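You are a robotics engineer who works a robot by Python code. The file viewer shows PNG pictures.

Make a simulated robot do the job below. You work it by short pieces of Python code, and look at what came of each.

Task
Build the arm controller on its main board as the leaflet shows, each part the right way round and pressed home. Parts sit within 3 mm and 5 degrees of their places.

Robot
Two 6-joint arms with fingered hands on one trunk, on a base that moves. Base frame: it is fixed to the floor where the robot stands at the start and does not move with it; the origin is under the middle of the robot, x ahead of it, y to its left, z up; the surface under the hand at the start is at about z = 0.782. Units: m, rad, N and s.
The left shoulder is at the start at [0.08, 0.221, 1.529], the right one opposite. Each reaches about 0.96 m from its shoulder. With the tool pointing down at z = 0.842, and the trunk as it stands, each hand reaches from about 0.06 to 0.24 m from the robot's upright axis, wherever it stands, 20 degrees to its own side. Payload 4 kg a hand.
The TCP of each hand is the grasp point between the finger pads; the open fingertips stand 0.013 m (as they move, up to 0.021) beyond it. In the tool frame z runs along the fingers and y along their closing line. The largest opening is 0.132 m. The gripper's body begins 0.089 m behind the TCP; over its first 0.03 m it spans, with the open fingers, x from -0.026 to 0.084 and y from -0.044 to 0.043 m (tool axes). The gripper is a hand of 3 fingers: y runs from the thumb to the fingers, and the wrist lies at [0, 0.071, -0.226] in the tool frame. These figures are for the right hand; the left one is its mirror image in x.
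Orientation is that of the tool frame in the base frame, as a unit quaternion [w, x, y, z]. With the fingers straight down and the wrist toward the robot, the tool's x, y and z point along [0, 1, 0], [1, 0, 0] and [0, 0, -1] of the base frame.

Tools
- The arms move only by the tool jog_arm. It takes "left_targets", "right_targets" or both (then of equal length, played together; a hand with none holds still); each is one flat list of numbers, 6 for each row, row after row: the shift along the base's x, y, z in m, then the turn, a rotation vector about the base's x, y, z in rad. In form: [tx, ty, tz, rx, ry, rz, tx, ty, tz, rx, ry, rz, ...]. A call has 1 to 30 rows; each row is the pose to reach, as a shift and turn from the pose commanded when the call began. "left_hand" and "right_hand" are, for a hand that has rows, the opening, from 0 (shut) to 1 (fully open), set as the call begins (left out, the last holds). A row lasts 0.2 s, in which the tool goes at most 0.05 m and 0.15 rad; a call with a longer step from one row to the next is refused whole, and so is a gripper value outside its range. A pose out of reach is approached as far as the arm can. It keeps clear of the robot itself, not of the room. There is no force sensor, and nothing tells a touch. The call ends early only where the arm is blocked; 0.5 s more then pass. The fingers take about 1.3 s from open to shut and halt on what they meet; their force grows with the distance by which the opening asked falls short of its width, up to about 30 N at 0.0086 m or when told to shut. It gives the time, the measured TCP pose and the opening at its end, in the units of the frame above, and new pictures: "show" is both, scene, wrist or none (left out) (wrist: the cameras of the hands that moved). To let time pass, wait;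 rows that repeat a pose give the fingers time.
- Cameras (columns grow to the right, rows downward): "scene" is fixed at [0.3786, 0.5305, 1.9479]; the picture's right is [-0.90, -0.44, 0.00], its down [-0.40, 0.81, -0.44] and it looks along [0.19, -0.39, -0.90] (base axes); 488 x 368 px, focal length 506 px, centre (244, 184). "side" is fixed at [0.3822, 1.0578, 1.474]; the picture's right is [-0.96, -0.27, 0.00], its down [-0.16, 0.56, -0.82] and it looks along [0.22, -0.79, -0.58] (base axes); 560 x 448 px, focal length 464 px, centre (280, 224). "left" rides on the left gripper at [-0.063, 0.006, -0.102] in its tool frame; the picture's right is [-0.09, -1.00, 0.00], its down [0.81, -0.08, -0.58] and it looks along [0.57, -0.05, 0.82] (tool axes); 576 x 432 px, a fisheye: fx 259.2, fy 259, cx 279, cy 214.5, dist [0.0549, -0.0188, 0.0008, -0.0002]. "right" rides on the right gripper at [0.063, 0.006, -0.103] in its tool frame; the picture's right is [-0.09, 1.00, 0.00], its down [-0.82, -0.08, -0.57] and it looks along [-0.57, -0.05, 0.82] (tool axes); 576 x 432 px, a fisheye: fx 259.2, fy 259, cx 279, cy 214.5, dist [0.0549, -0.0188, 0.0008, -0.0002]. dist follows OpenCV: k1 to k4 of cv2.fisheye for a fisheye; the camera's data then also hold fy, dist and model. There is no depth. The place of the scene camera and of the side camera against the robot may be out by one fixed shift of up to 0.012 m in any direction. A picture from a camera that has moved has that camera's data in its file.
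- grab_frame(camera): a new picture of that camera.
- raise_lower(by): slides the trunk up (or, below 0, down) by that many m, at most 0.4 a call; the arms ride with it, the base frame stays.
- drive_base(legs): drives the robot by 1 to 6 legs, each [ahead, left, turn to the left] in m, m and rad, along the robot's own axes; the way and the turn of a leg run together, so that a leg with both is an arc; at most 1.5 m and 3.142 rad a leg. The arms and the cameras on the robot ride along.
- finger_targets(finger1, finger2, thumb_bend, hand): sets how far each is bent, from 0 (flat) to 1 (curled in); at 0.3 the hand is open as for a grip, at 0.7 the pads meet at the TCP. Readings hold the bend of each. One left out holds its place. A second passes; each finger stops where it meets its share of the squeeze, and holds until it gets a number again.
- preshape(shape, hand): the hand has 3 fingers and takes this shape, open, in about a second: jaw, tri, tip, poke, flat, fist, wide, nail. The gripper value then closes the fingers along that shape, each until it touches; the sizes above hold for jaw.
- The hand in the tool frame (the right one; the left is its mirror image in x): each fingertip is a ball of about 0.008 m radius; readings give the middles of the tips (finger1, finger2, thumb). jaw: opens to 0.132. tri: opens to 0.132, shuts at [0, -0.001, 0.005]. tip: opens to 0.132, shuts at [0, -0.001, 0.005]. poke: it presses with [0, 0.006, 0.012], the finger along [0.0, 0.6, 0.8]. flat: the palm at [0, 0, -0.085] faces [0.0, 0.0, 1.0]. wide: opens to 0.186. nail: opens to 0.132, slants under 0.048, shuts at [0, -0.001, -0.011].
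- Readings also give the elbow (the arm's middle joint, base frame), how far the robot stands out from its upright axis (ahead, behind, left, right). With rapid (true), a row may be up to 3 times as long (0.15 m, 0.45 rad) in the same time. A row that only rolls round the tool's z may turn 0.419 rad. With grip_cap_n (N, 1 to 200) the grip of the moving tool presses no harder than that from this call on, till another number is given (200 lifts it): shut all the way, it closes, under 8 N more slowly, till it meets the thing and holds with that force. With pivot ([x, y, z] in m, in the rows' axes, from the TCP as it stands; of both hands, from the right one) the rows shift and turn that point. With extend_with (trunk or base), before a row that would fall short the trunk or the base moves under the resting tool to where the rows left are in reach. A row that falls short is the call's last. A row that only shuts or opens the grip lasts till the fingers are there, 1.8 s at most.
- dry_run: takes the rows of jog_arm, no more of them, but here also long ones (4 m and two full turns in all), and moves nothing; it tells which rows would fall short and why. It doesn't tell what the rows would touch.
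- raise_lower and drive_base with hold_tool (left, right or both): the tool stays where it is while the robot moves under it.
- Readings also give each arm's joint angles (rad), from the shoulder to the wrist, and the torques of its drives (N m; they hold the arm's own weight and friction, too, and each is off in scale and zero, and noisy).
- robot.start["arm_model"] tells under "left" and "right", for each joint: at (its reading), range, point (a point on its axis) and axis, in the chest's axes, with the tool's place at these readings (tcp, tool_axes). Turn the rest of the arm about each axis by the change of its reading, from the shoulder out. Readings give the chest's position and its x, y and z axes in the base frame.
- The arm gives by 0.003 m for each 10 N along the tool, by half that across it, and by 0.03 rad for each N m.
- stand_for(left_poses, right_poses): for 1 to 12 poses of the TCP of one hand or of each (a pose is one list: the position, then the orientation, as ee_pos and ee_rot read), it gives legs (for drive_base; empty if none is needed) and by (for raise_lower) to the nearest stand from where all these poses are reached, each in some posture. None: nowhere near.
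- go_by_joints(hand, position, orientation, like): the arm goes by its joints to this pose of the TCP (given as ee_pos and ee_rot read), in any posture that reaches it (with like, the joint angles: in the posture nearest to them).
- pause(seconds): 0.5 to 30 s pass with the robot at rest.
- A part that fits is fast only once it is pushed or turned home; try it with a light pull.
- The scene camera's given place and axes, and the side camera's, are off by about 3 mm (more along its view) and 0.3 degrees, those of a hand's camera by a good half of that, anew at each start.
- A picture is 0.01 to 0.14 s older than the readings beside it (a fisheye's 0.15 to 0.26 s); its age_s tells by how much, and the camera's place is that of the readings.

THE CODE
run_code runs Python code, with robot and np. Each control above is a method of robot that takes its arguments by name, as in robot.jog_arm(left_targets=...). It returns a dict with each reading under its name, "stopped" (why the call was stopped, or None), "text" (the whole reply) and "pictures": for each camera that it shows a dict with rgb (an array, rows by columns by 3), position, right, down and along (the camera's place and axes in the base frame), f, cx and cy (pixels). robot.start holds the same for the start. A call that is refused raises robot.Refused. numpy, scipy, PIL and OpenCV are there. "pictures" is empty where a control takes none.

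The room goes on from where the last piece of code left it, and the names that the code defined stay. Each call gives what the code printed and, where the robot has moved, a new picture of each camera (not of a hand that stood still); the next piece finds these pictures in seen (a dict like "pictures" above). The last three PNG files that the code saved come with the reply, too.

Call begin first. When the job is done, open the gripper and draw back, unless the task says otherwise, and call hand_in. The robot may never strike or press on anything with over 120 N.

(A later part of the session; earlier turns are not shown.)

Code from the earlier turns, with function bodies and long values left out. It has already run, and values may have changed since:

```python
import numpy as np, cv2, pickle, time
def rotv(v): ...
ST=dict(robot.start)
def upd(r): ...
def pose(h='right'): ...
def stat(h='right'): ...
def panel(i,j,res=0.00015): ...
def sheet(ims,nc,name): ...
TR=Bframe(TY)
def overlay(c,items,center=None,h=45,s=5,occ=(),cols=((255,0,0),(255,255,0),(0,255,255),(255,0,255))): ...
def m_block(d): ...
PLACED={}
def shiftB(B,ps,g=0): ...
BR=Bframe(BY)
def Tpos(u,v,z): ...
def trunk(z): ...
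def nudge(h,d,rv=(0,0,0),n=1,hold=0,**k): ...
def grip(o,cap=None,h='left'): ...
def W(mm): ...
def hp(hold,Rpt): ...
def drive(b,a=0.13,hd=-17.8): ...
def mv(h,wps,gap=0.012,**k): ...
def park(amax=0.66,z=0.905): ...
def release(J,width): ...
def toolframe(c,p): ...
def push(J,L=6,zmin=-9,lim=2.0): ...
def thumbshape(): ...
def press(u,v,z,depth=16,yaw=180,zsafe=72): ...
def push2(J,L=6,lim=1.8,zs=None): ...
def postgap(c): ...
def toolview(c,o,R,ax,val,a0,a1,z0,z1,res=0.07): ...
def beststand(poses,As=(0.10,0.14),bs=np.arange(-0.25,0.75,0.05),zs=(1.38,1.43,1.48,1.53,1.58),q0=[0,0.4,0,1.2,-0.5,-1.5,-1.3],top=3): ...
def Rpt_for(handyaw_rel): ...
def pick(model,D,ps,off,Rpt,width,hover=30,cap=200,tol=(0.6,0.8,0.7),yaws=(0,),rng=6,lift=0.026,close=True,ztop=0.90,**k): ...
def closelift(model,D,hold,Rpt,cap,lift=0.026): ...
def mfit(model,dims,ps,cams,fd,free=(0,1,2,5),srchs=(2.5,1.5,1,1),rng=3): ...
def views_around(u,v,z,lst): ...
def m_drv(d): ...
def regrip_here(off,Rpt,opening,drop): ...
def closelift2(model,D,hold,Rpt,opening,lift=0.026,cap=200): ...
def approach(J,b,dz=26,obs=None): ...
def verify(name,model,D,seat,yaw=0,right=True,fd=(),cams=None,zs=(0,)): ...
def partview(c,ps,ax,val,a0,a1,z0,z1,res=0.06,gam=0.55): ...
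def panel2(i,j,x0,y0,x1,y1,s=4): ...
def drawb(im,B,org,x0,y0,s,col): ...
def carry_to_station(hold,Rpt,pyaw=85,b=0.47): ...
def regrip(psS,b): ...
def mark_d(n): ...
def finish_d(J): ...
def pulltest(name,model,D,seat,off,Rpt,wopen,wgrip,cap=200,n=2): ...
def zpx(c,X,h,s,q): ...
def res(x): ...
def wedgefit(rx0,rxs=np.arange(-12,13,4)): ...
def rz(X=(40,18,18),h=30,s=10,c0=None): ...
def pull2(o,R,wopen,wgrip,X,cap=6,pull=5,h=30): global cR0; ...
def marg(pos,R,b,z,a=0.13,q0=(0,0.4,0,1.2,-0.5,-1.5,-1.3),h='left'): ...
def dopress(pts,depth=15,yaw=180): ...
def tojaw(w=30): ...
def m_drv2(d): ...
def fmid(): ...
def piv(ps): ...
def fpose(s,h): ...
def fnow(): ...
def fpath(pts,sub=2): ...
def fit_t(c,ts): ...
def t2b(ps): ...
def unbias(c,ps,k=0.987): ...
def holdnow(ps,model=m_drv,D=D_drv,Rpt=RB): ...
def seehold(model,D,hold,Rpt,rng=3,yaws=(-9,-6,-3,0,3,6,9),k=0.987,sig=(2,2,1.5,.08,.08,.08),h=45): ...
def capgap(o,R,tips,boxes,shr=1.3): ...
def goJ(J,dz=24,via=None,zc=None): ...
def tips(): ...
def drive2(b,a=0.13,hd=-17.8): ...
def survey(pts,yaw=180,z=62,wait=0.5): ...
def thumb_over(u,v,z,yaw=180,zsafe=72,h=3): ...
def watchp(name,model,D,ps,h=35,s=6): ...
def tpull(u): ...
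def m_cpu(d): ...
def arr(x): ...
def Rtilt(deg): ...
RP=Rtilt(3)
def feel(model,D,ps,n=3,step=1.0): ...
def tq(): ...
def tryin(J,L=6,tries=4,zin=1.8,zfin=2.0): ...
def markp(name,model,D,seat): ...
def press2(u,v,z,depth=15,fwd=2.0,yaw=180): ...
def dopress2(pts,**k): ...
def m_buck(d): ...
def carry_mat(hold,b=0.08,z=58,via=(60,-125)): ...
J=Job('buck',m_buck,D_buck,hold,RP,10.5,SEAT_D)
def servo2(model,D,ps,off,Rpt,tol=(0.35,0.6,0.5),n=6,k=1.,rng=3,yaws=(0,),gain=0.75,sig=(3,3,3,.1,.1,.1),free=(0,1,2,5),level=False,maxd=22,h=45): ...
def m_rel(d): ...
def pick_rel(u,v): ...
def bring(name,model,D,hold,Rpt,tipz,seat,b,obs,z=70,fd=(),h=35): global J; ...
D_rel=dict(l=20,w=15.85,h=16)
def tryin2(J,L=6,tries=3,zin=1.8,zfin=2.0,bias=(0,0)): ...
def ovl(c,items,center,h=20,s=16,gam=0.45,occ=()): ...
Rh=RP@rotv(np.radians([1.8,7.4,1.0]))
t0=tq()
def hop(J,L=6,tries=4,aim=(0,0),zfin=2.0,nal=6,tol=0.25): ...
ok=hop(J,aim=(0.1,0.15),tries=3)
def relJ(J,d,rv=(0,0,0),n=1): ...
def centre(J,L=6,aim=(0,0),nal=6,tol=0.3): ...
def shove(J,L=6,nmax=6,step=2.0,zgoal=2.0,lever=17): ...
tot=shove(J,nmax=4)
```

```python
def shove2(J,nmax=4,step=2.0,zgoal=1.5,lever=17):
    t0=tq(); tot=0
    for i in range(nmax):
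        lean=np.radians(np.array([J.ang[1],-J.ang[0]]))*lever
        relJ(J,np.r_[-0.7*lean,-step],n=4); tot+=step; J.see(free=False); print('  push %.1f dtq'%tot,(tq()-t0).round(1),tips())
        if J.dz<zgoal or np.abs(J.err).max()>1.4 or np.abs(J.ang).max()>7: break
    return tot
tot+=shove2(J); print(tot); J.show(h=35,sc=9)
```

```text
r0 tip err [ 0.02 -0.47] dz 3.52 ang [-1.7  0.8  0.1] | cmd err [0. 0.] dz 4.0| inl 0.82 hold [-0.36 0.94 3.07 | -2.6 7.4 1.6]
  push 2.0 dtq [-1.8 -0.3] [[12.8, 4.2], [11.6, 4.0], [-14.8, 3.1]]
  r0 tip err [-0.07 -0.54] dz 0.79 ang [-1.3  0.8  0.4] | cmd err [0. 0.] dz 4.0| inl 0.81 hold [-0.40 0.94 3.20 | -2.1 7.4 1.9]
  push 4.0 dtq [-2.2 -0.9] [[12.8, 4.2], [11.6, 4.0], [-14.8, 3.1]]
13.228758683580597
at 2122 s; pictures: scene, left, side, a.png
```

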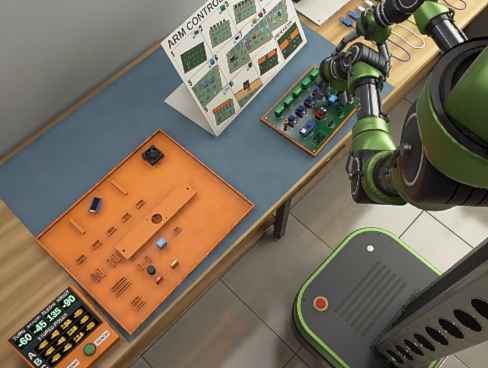

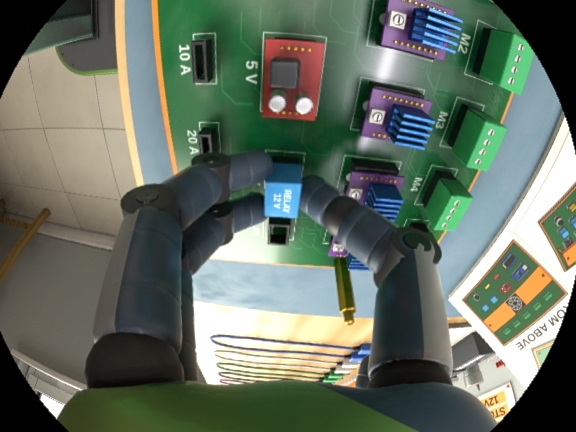

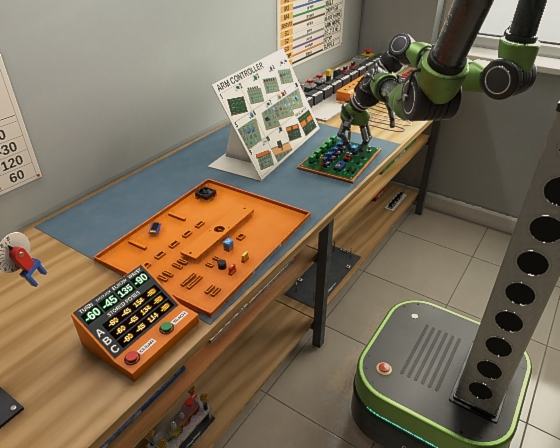

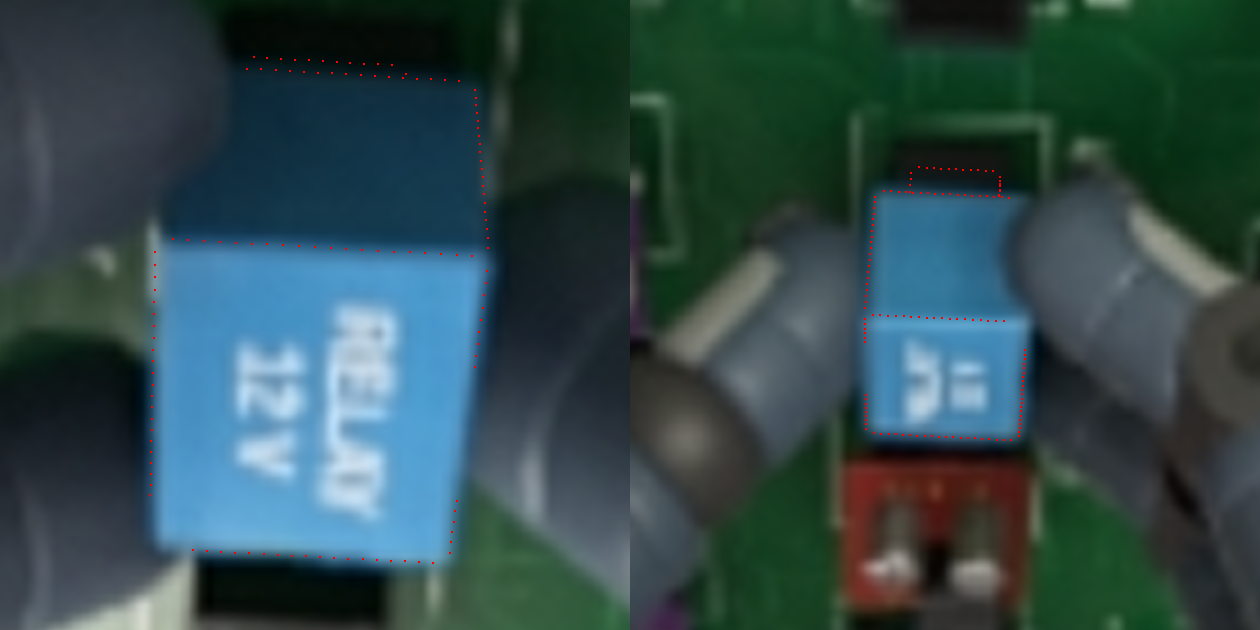

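```python
relJ(J,[0,-0.3,-2],n=4); J.see(free=False)
relJ(J,[0,1.2,6.5],n=5); J.see(free=False); print(tq())
grip(W(22),200); upd(robot.pause(seconds=0.5)); nudge('left',[0,0,0.010],n=4)
ps,cams=verify('r0',m_rel,D_rel,24.0,zs=(0,2,10)); assert abs(ps[2]-24)<2.5
nudge('left',[0,0,0.03],n=4); PLACED['r0']=shiftB(m_block(D_rel),np.array([40,-28.1,24,0,0,0]))
dopress2([(40,-28.5,24)],depth=17,fwd=3)
ps,cams=verify('r0',m_block,D_rel,24.0)
sheet([overlay(c,[(m_block(D_rel),ps)],h=35,s=9) for c in cams],2,'a.png')
```

```text
r0 tip err [ 0.07 -0.52] dz 0.65 ang [-1.3  0.8  0.5] | cmd err [0. 0.] dz 4.0| inl 0.82 hold [-0.35 0.91 3.36 | -2.2 7.4 1.9]
  r0 tip err [-0.07 -0.31] dz 0.69 ang [-0.5  1.   1. ] | cmd err [0. 0.] dz 4.0| inl 0.78 hold [-0.33 1.43 2.28 | -1.3 7.5 2.4]
[11.86  5.68]
VERIFY r0 off [0.47 -0.08 0.44 | 0.5 0.9 0.5] {'n': 277, 'inl': 0.82, 'med': 0.2} sc 0.74 
press 40 -28.5 dtorque [-13.7 -11.4] thumb [-30.4, 4.1] [-29.3, 4.9]
VERIFY r0 off [0.55 0.13 0.59 | -0.5 1.2 0.4] {'n': 288, 'inl': 0.84, 'med': 0.16} sc 0.80
at 2148 s; pictures: scene, left, side, a.png
```

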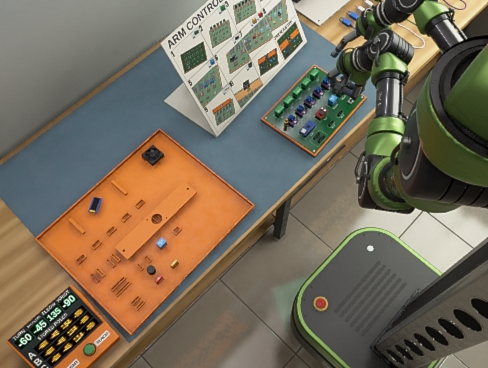

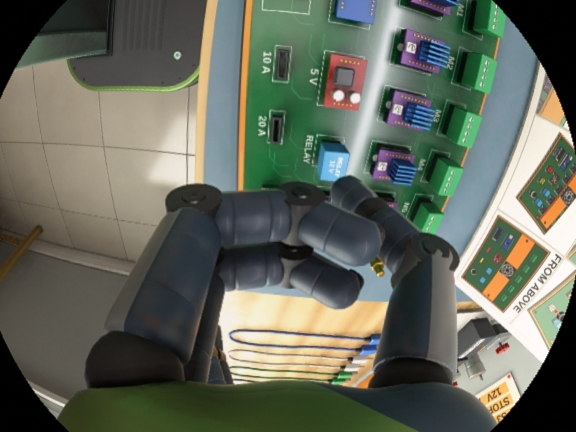

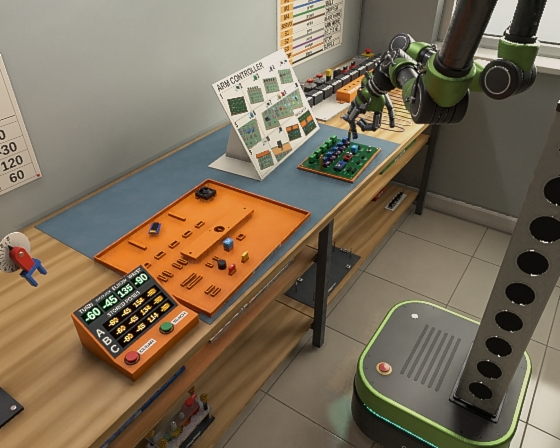

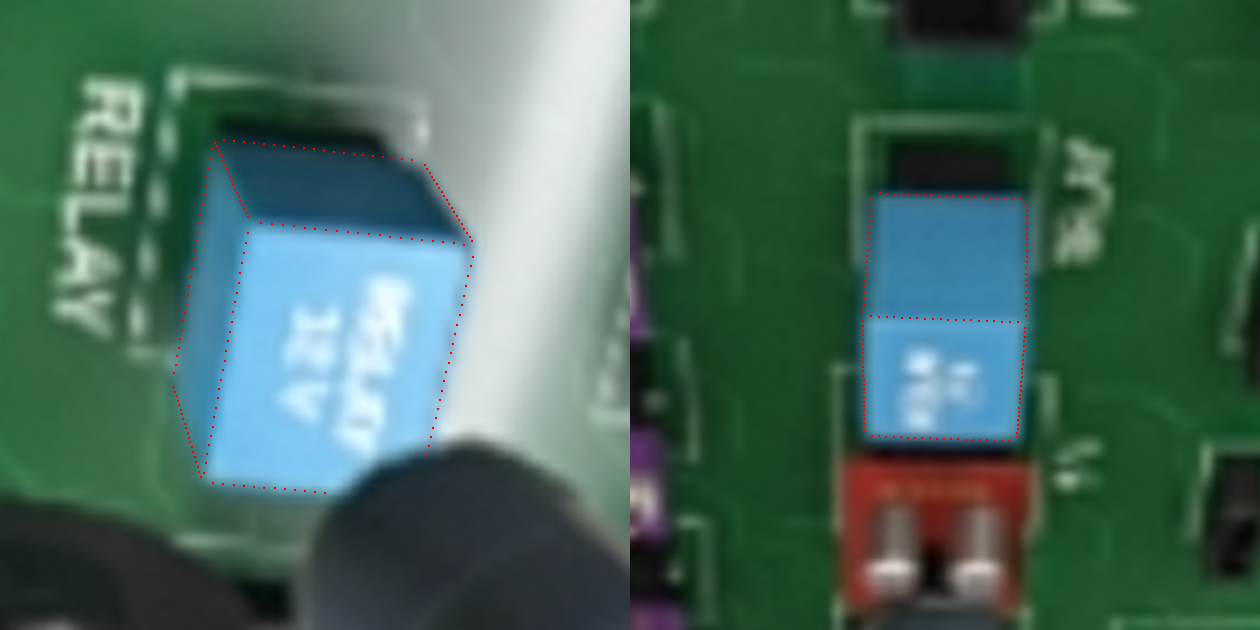

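```python
tojaw(30); park(); drive(0.48); trunk(1.47)
D_relT=dict(l=19.7,w=15.75,h=16.3); offR=np.array([-0.6,-0.5,-0.8])
def pick_rel(u,v):
    ps=np.array([u,v,21,0,0,0.]); R=TR@RP.T; tcp=Tpos(*ps[:3])-R@offR/1000; p,R0=pose('left')
    mv('left',[(tcp*[1,1,0]+[0,0,max(p[2],tcp[2]+0.04)],R),(tcp+[0,0,0.022],R)],hand=W(24),step=0.02)
    hold,im0,ps=servo2(m_block,D_relT,ps,offR+[0,0,18],RP,tol=(0.8,0.6,2),rng=4)
    hold,im,ps=servo2(m_block,D_relT,ps,offR,RP,tol=(0.4,0.6,0.8),n=5)
    grip(W(9.5),200); upd(robot.pause(seconds=0.5)); print(ST['left_grip_width'],tips())
    nudge('left',[0,0,0.012],n=8); ims=[im]
    for i in range(2):
        hold,im,q,inf=seehold(m_rel,D_relT,hold,RP,k=1,yaws=(-4,0,4)); ims.append(im); upd(robot.pause(seconds=3*(1-i)+0.5))
    sheet(ims,3,'a.png'); return hold
hold=pick_rel(-15.5,-66.7)
```

```text
base [  0.129   0.469 -18.564] None
servo 1 [-14.16 -66.32 22.08 | 0.0 0.0 -0.0] err [0.02 0.08 0.23] [-0.1  0.1 -0. ] {'n': 131, 'inl': 0.97, 'med': 0.19}
not converged
servo 4 [-15.30 -67.71 22.17 | 0.0 0.0 0.4] err [-0.53 -0.04 -0.09] [0.2 0.2 0.1] {'n': 131, 'inl': 0.99, 'med': 0.16}
0.0142 [[13.3, 4.9], [14.3, 4.8], [-13.6, 2.7]]
held [-16.98 -68.03 35.04 | 2.1 1.1 -1.9] [-1.83 -0.63 2.74 | 2.3 1.3 -2.2] {'n': 106, 'inl': 0.98, 'med': 0.12, 'sc': 0.84} 0.0141 [[-12.8, 13.3, 4.9], [11.9, 14.3, 4.8], [-0.6, -13.6, 2.7]]
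held [-16.92 -66.80 34.79 | -1.6 0.2 -1.8] [-1.87 0.56 2.39 | -1.5 0.4 -2.0] {'n': 92, 'inl': 0.98, 'med': 0.15, 'sc': 0.85} 0.0138 [[-11.7, 12.7, 3.4], [12.1, 13.4, 4.0], [-0.8, -13.6, 4.0]]
at 2177 s; pictures: scene, right, left, side, a.png
```

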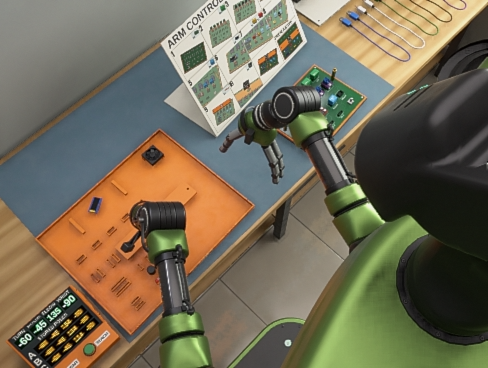

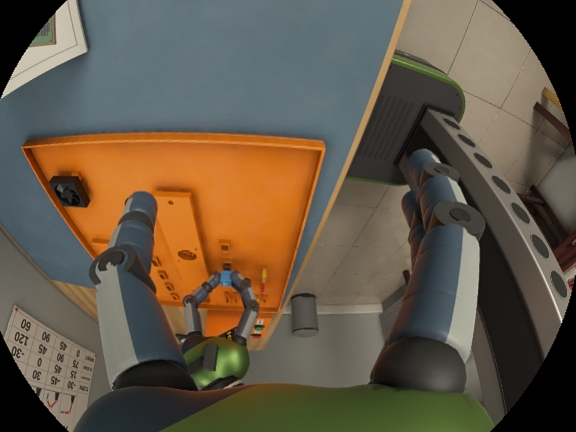

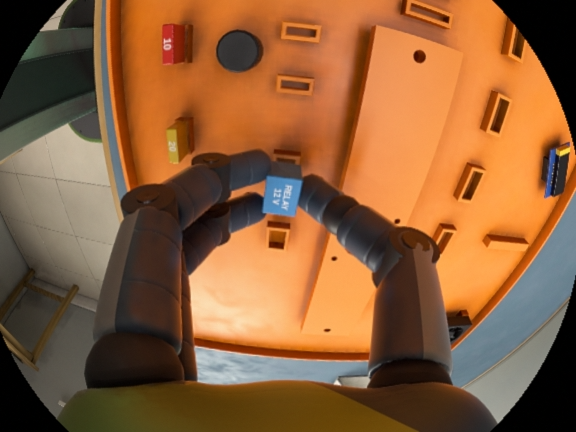

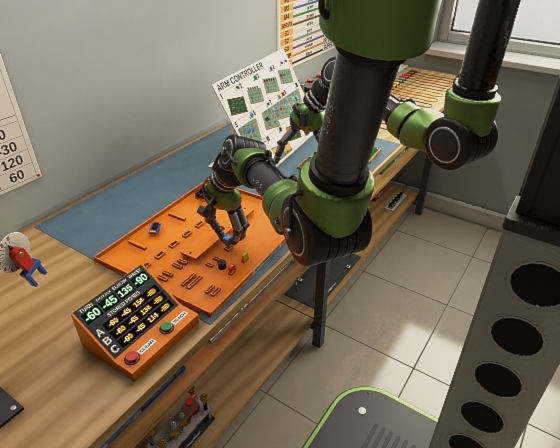

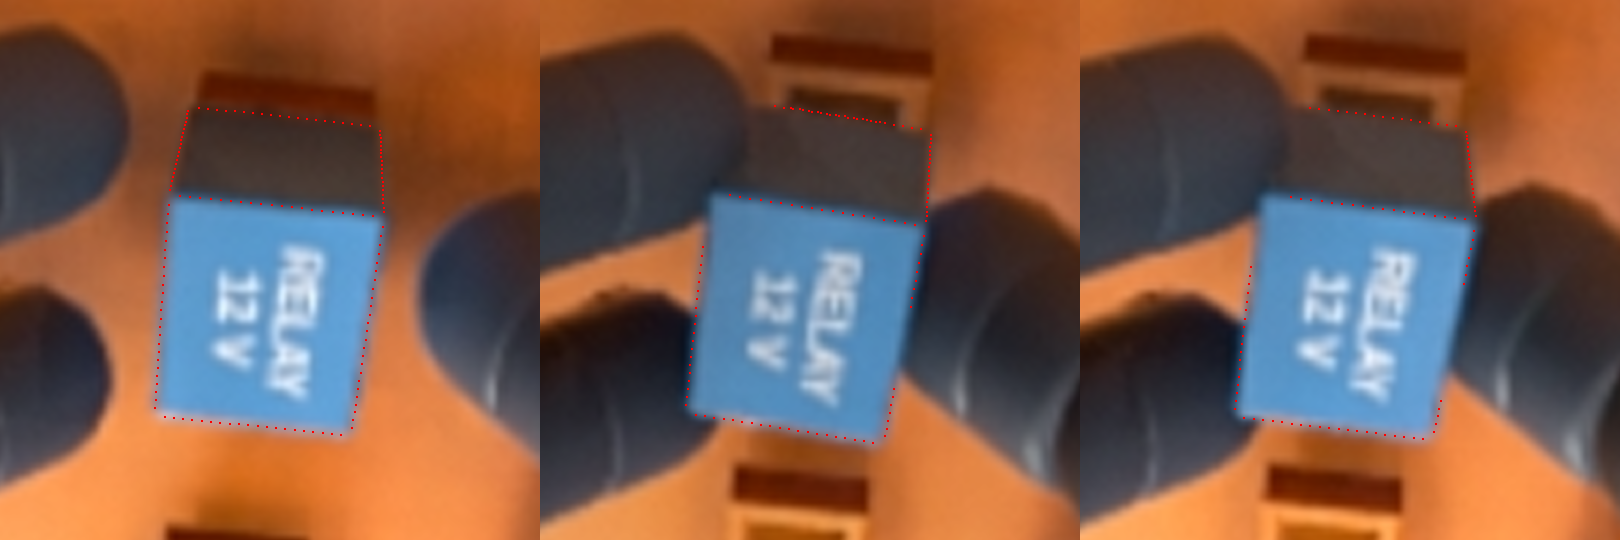

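```python
import inspect
stat()
```

```text
right [0.6156 0.008  0.9047] yaw 175.5 z [ 0.0192  0.2394 -0.9707] w 0.1312 q [ 0.349 -0.099  0.     1.869  0.562 -1.293  2.611] chest [0.2668, 0.4059, 1.4704] t 2177.3
at 2177 s; pictures: none, as the robot has not moved
```

```python
bring('r1',m_rel,D_rel,hold,RP,22.0,24.0,0.02,(80,-20))
stat()
```

```text
base [  0.129   0.025 -17.303] None tool moved [0.7 8.2 0.4]
held [307.41 -99.32 61.54 | -0.3 0.4 -0.5] [-1.36 0.19 1.42 | -1.6 1.1 -4.4] {'n': 94, 'inl': 0.91, 'med': 0.16, 'sc': 0.85} 0.0139 [[-11.7, 12.7, 3.4], [12.1, 13.4, 4.0], [-0.8, -13.6, 4.0]]
gap [ 6.1 10.5  9.6] (0.77, array([-0.92,  0.5 ,  0.  ,  0.81, -0.67, -1.03, -1.8 ]))
  r1 tip err [-1.67 -2.45] dz 17.45 ang [-0.1  1.1  0.2] | cmd err [-1.67 -2.45] dz 17.5| inl 0.86 hold [-1.56 0.24 1.33 | -1.5 2.0 -4.3]
  r1 tip err [0.3  0.85] dz 13.18 ang [ 1.4 -0.1  0. ] | cmd err [0.3  0.85] dz 13.2| inl 0.88 hold [-1.53 0.21 1.42 | -0.5 1.3 -4.4]
[80.24 -27.79 37.16 | 1.6 -0.3 -0.1] {'l': 20.0, 'w': 15.85, 'h': 16.0} {'n': 184, 'inl': 0.87, 'med': 0.17}
right [ 0.4819 -0.4484  0.8243] yaw 176.2 z [ 0.0155  0.2106 -0.9775] w 0.1312 q [ 0.431 -0.059  0.     1.602  0.62  -1.127  2.396] chest [0.1343, -0.0171, 1.4692] t 2207.0
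at 2207 s; pictures: scene, right, left, side, a.png
```

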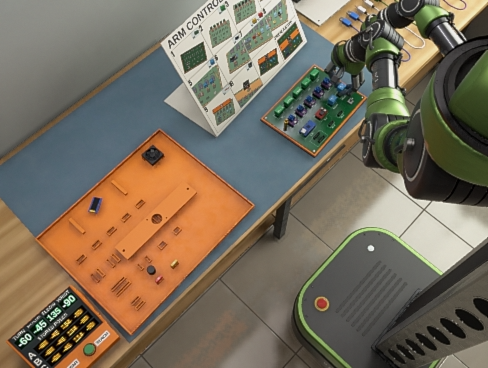

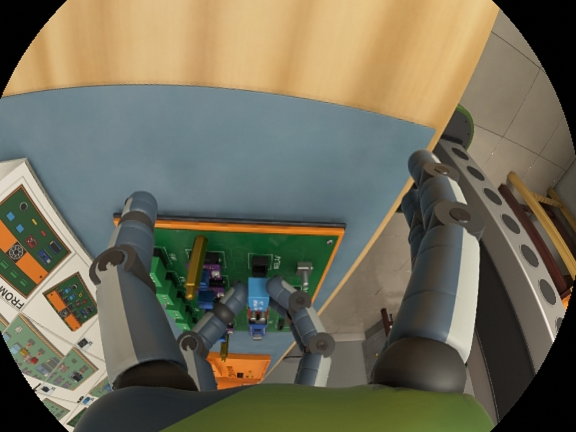

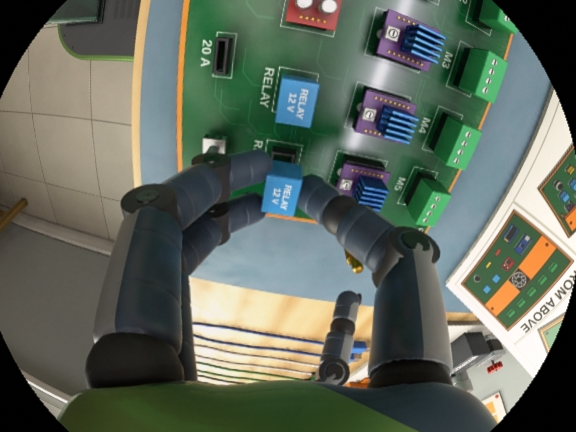

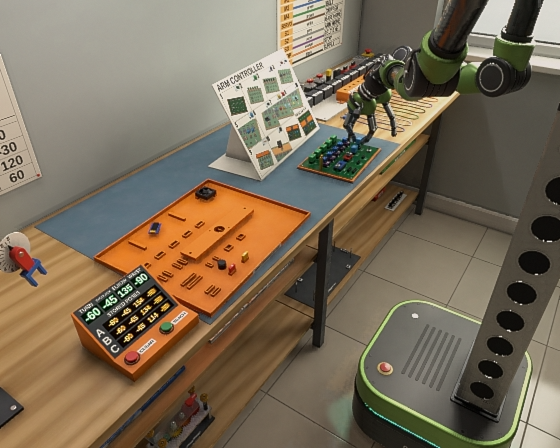

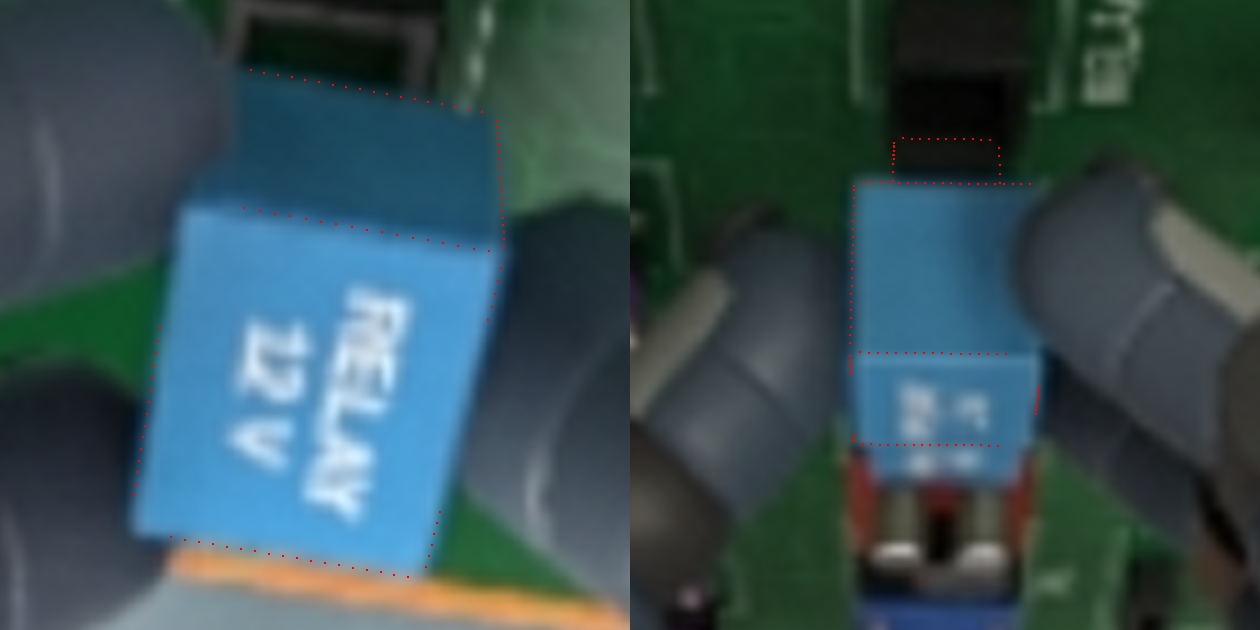

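```python
J.kw=dict(sig=(2,2,2,.04,.004,.03))
print(centre(J,aim=(0.05,0.1),nal=7))
J.show()
```

```text
r1 tip err [0.19 1.06] dz 8.76 ang [ 1.8 -0.1 -0. ] | cmd err [0.3  0.85] dz 13.2| inl 0.89 hold [-1.54 0.21 1.40 | -0.1 1.3 -4.5]
  r1 tip err [0.18 0.21] dz 7.37 ang [ 0.8 -0.4 -0.2] | cmd err [0.3  0.85] dz 13.2| inl 0.92 hold [-1.47 0.20 1.44 | 0.2 1.3 -4.7]
True
at 2210 s; pictures: scene, left, side, a.png
```

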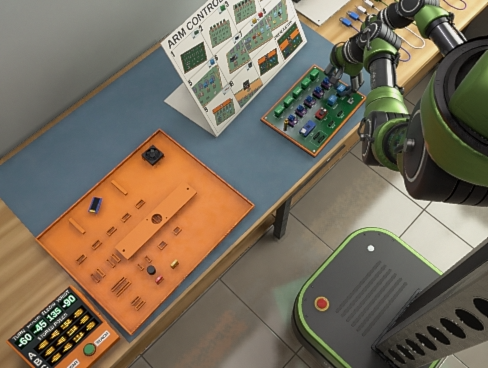

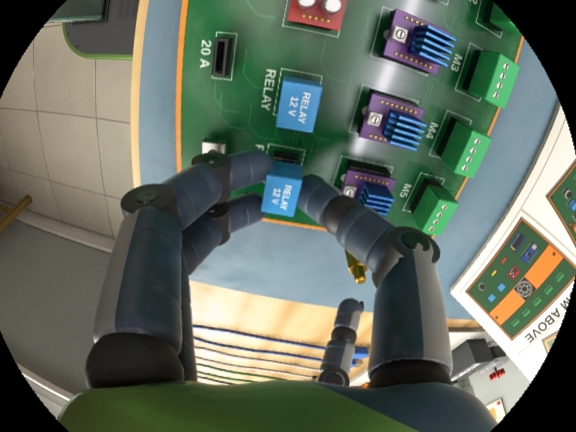

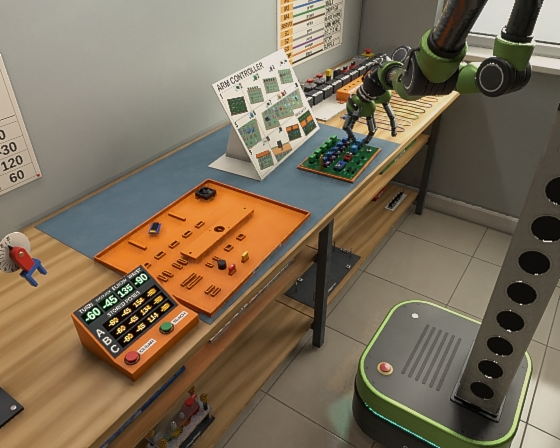

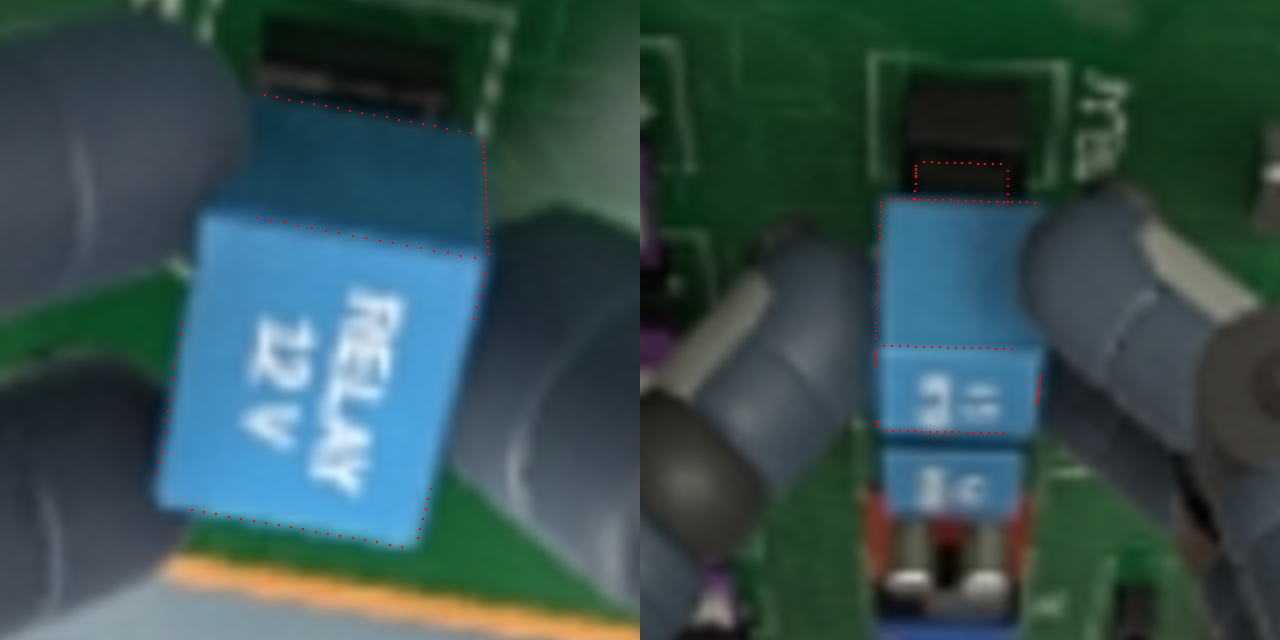

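```python
tot=shove(J,nmax=4); J.show()
```

```text
r1 tip err [0.69 0.15] dz 5.68 ang [ 0.6 -0.3 -1.2] | cmd err [0.3  0.85] dz 13.2| inl 0.93 hold [-1.69 -0.04 2.29 | -0.1 1.4 -5.6]
  push 3.4 dtq [-1.8 -1.2] [[12.7, 3.4], [13.4, 4.0], [-13.5, 3.8]]
  r1 tip err [0.42 0.14] dz 5.32 ang [ 0.3 -0.3 -1. ] | cmd err [0.3  0.85] dz 13.2| inl 0.93 hold [-1.86 -0.19 2.97 | -0.4 1.4 -5.5]
  push 5.4 dtq [-2.8 -2.3] [[12.7, 3.4], [13.4, 4.0], [-13.5, 3.8]]
  r1 tip err [0.07 0.13] dz 4.92 ang [ 0.8 -0.4 -1.2] | cmd err [0.3  0.85] dz 13.2| inl 0.90 hold [-2.01 -0.15 3.22 | 0.0 1.4 -5.7]
  push 7.4 dtq [-4.1 -3.3] [[12.7, 3.4], [13.4, 4.0], [-13.5, 3.8]]
  r1 tip err [-0.53  0.28] dz 3.58 ang [-0.3  2.5 -1.3] | cmd err [0.3  0.85] dz 13.2| inl 0.77 hold [-1.96 -0.19 3.42 | -1.0 4.2 -5.9]
  push 9.4 dtq [-4.6 -2.6] [[12.7, 3.4], [13.4, 4.0], [-13.5, 3.8]]
at 2216 s; pictures: scene, left, side, a.png
```

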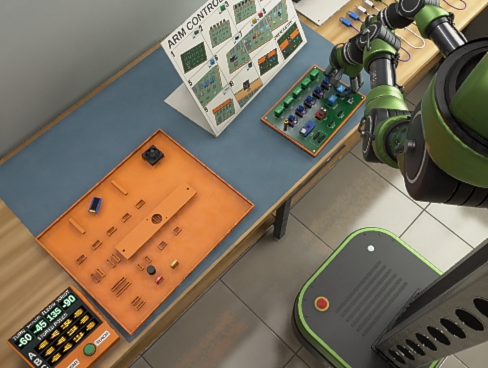

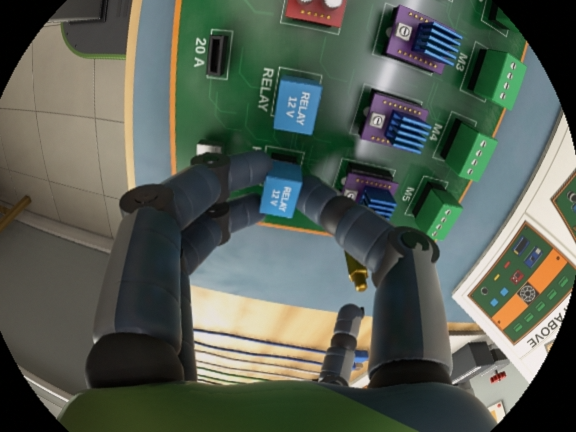

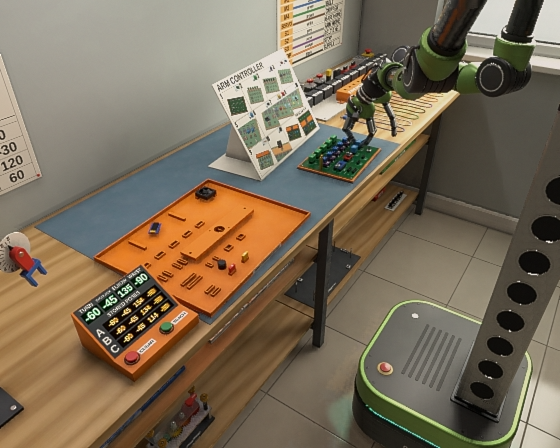

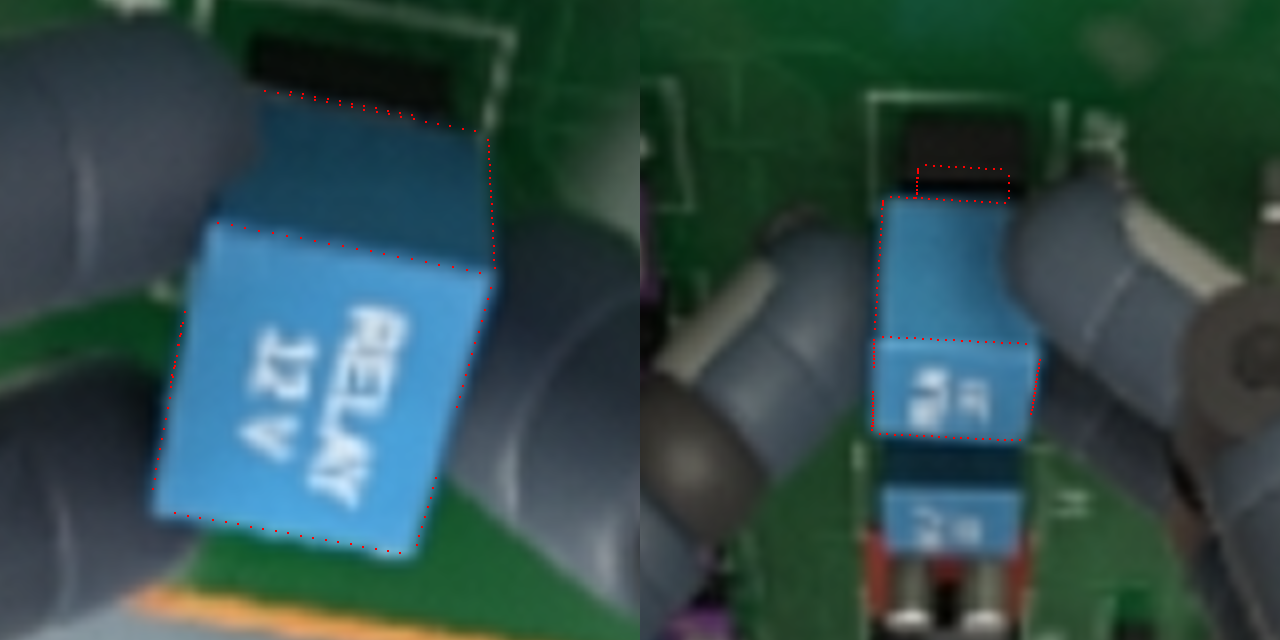

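```python
J.see(free=False); tot+=shove2(J,nmax=2); J.show()
```

```text
r1 tip err [-0.54  0.28] dz 3.58 ang [ 0.3  2.4 -1.7] | cmd err [0.3  0.85] dz 13.2| inl 0.84 hold [-1.93 -0.29 3.58 | -0.4 4.1 -6.2]
  r1 tip err [-0.44  0.29] dz 3.31 ang [ 0.3  2.4 -1.9] | cmd err [0.3  0.85] dz 13.2| inl 0.85 hold [-2.03 -0.35 3.75 | -0.5 4.1 -6.4]
  push 2.0 dtq [-0.5 -0.5] [[12.7, 3.4], [13.4, 4.0], [-13.5, 3.8]]
  r1 tip err [-0.28  0.1 ] dz 0.71 ang [-0.2  1.4 -2. ] | cmd err [0.3  0.85] dz 13.2| inl 0.86 hold [-2.02 -0.49 3.60 | -0.9 3.2 -6.5]
  push 4.0 dtq [ 0.1 -0.2] [[12.7, 3.4], [13.4, 4.0], [-13.5, 3.8]]
at 2220 s; pictures: scene, left, side, a.png
```

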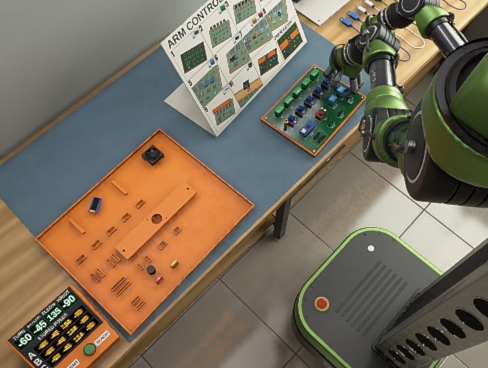

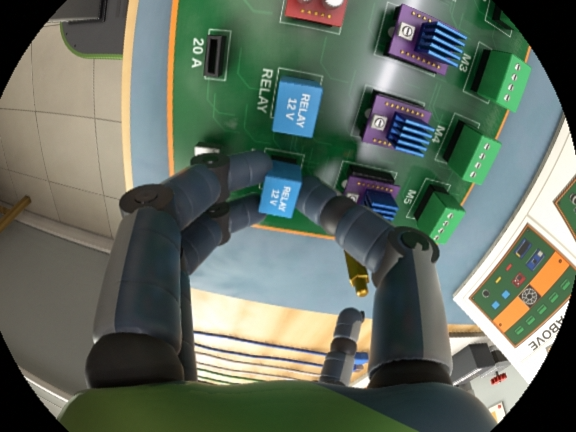

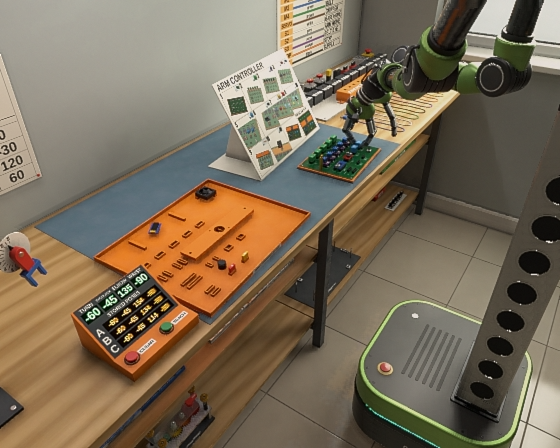

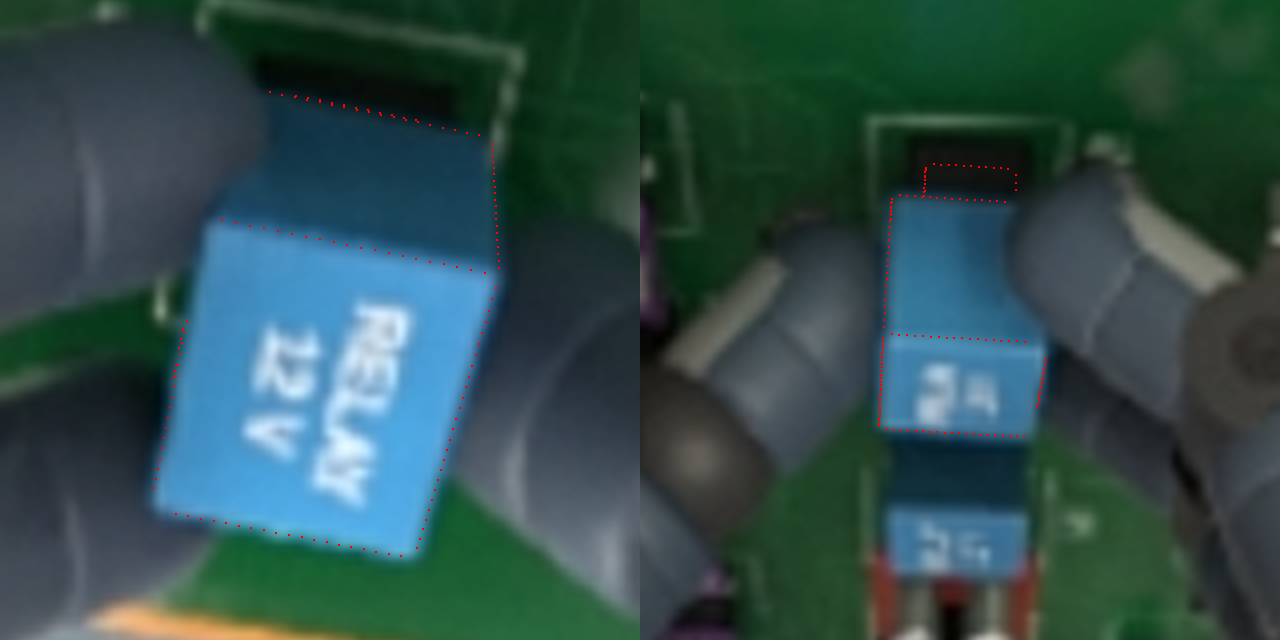

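```python
t0=tq(); relJ(J,[0,0.8,4.5],n=5); print('dtq',(tq()-t0).round(1))
grip(W(22),200); upd(robot.pause(seconds=0.6)); nudge('left',[0,0,0.010],n=5)
ps,cams=verify('r1',m_rel,D_rel,24.0)
sheet([overlay(c,[(m_block(D_rel),ps)],h=35,s=8) for c in cams],2,'a.png')
```

```text
dtq [1.6 1.8]
VERIFY r1 off [0.25 0.14 0.56 | -0.4 0.9 -1.5] {'n': 235, 'inl': 0.84, 'med': 0.19} sc 0.73
at 2225 s; pictures: scene, left, side, a.png
```

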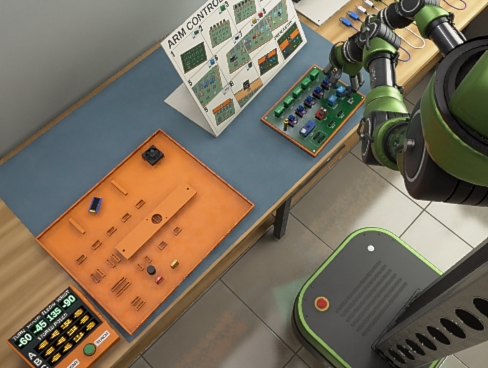

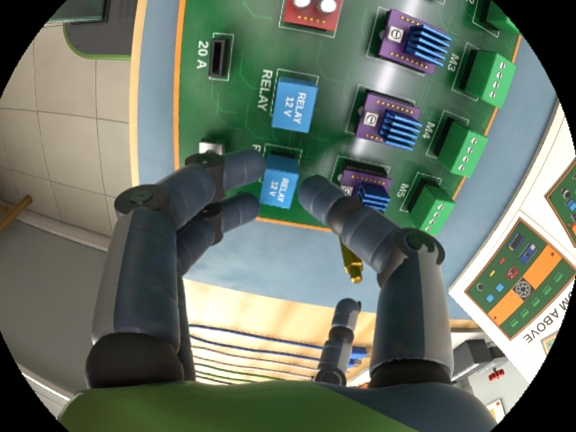

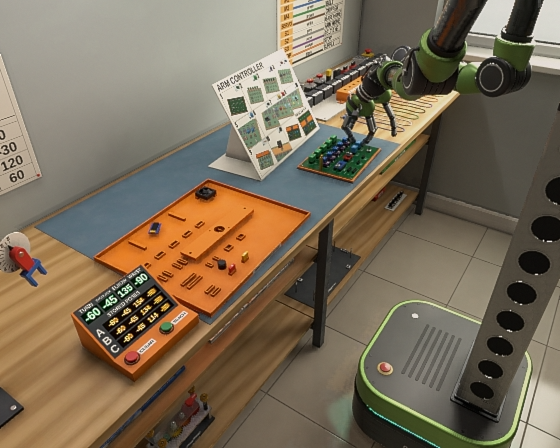

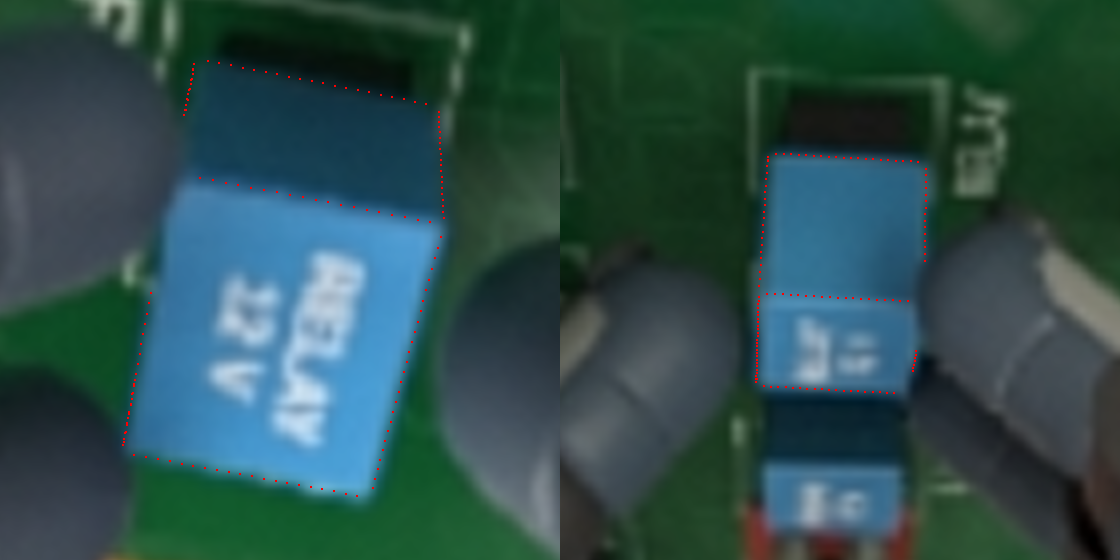

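```python
nudge('left',[0,0,0.03],n=4)
PLACED['r1']=shiftB(m_block(D_rel),np.array([80,-28.1,24,0,0,0]))
dopress2([(80,-28.5,24)],depth=17,fwd=3)
ps,cams=verify('r1',m_rel,D_rel,24.0)
ps0,cams=verify('r0',m_rel,D_rel,24.0,cams=cams)
sheet([overlay(c,[(m_block(D_rel),ps),(m_block(D_rel),ps0)],h=45,s=7) for c in cams],2,'a.png')
```

```text
press 80 -28.5 dtorque [-12.5  -9.7] thumb [-30.4, 4.2] [-30.7, 3.3]
VERIFY r1 off [0.46 0.20 0.63 | -1.2 1.0 -1.6] {'n': 301, 'inl': 0.77, 'med': 0.18} sc 0.72 
VERIFY r0 off [0.34 0.05 0.65 | -0.3 -0.0 1.0] {'n': 268, 'inl': 0.78, 'med': 0.25} sc 0.73
at 2245 s; pictures: scene, left, side, a.png
```

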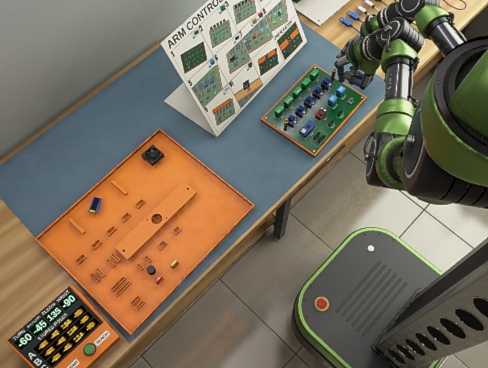

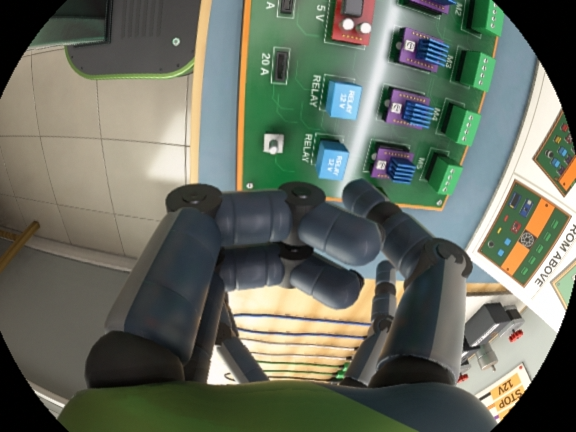

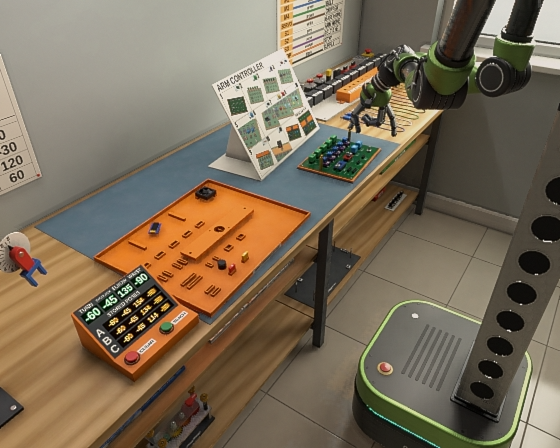

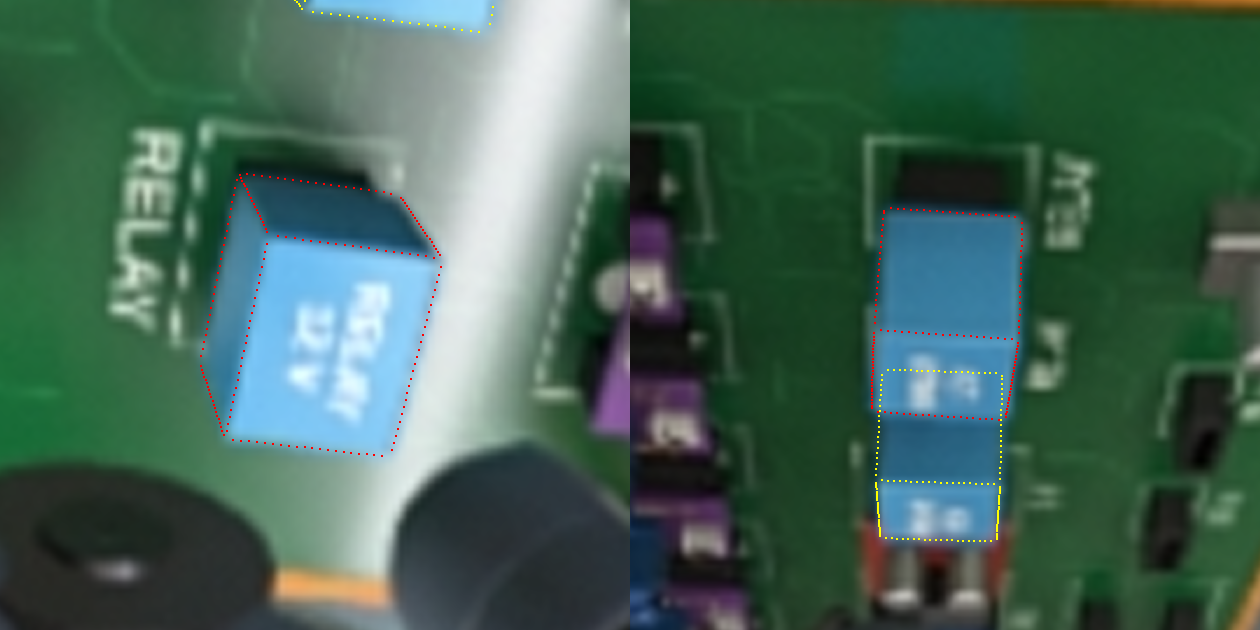

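```python
tojaw(40)
ims=[arr(panel(c,r)) for c,r in [(1,1),(2,1),(3,1),(0,2),(1,2),(2,2)]]
print([i.shape for i in ims])
sheet(ims[:4],2,'a.png'); sheet(ims[4:]+[arr(panel(3,2))],2,'b.png')
```

```text
[(613, 706, 3), (613, 706, 3), (613, 706, 3), (613, 706, 3), (613, 706, 3), (613, 706, 3)]
at 2250 s; pictures: scene, left, side, a.png, b.png
```

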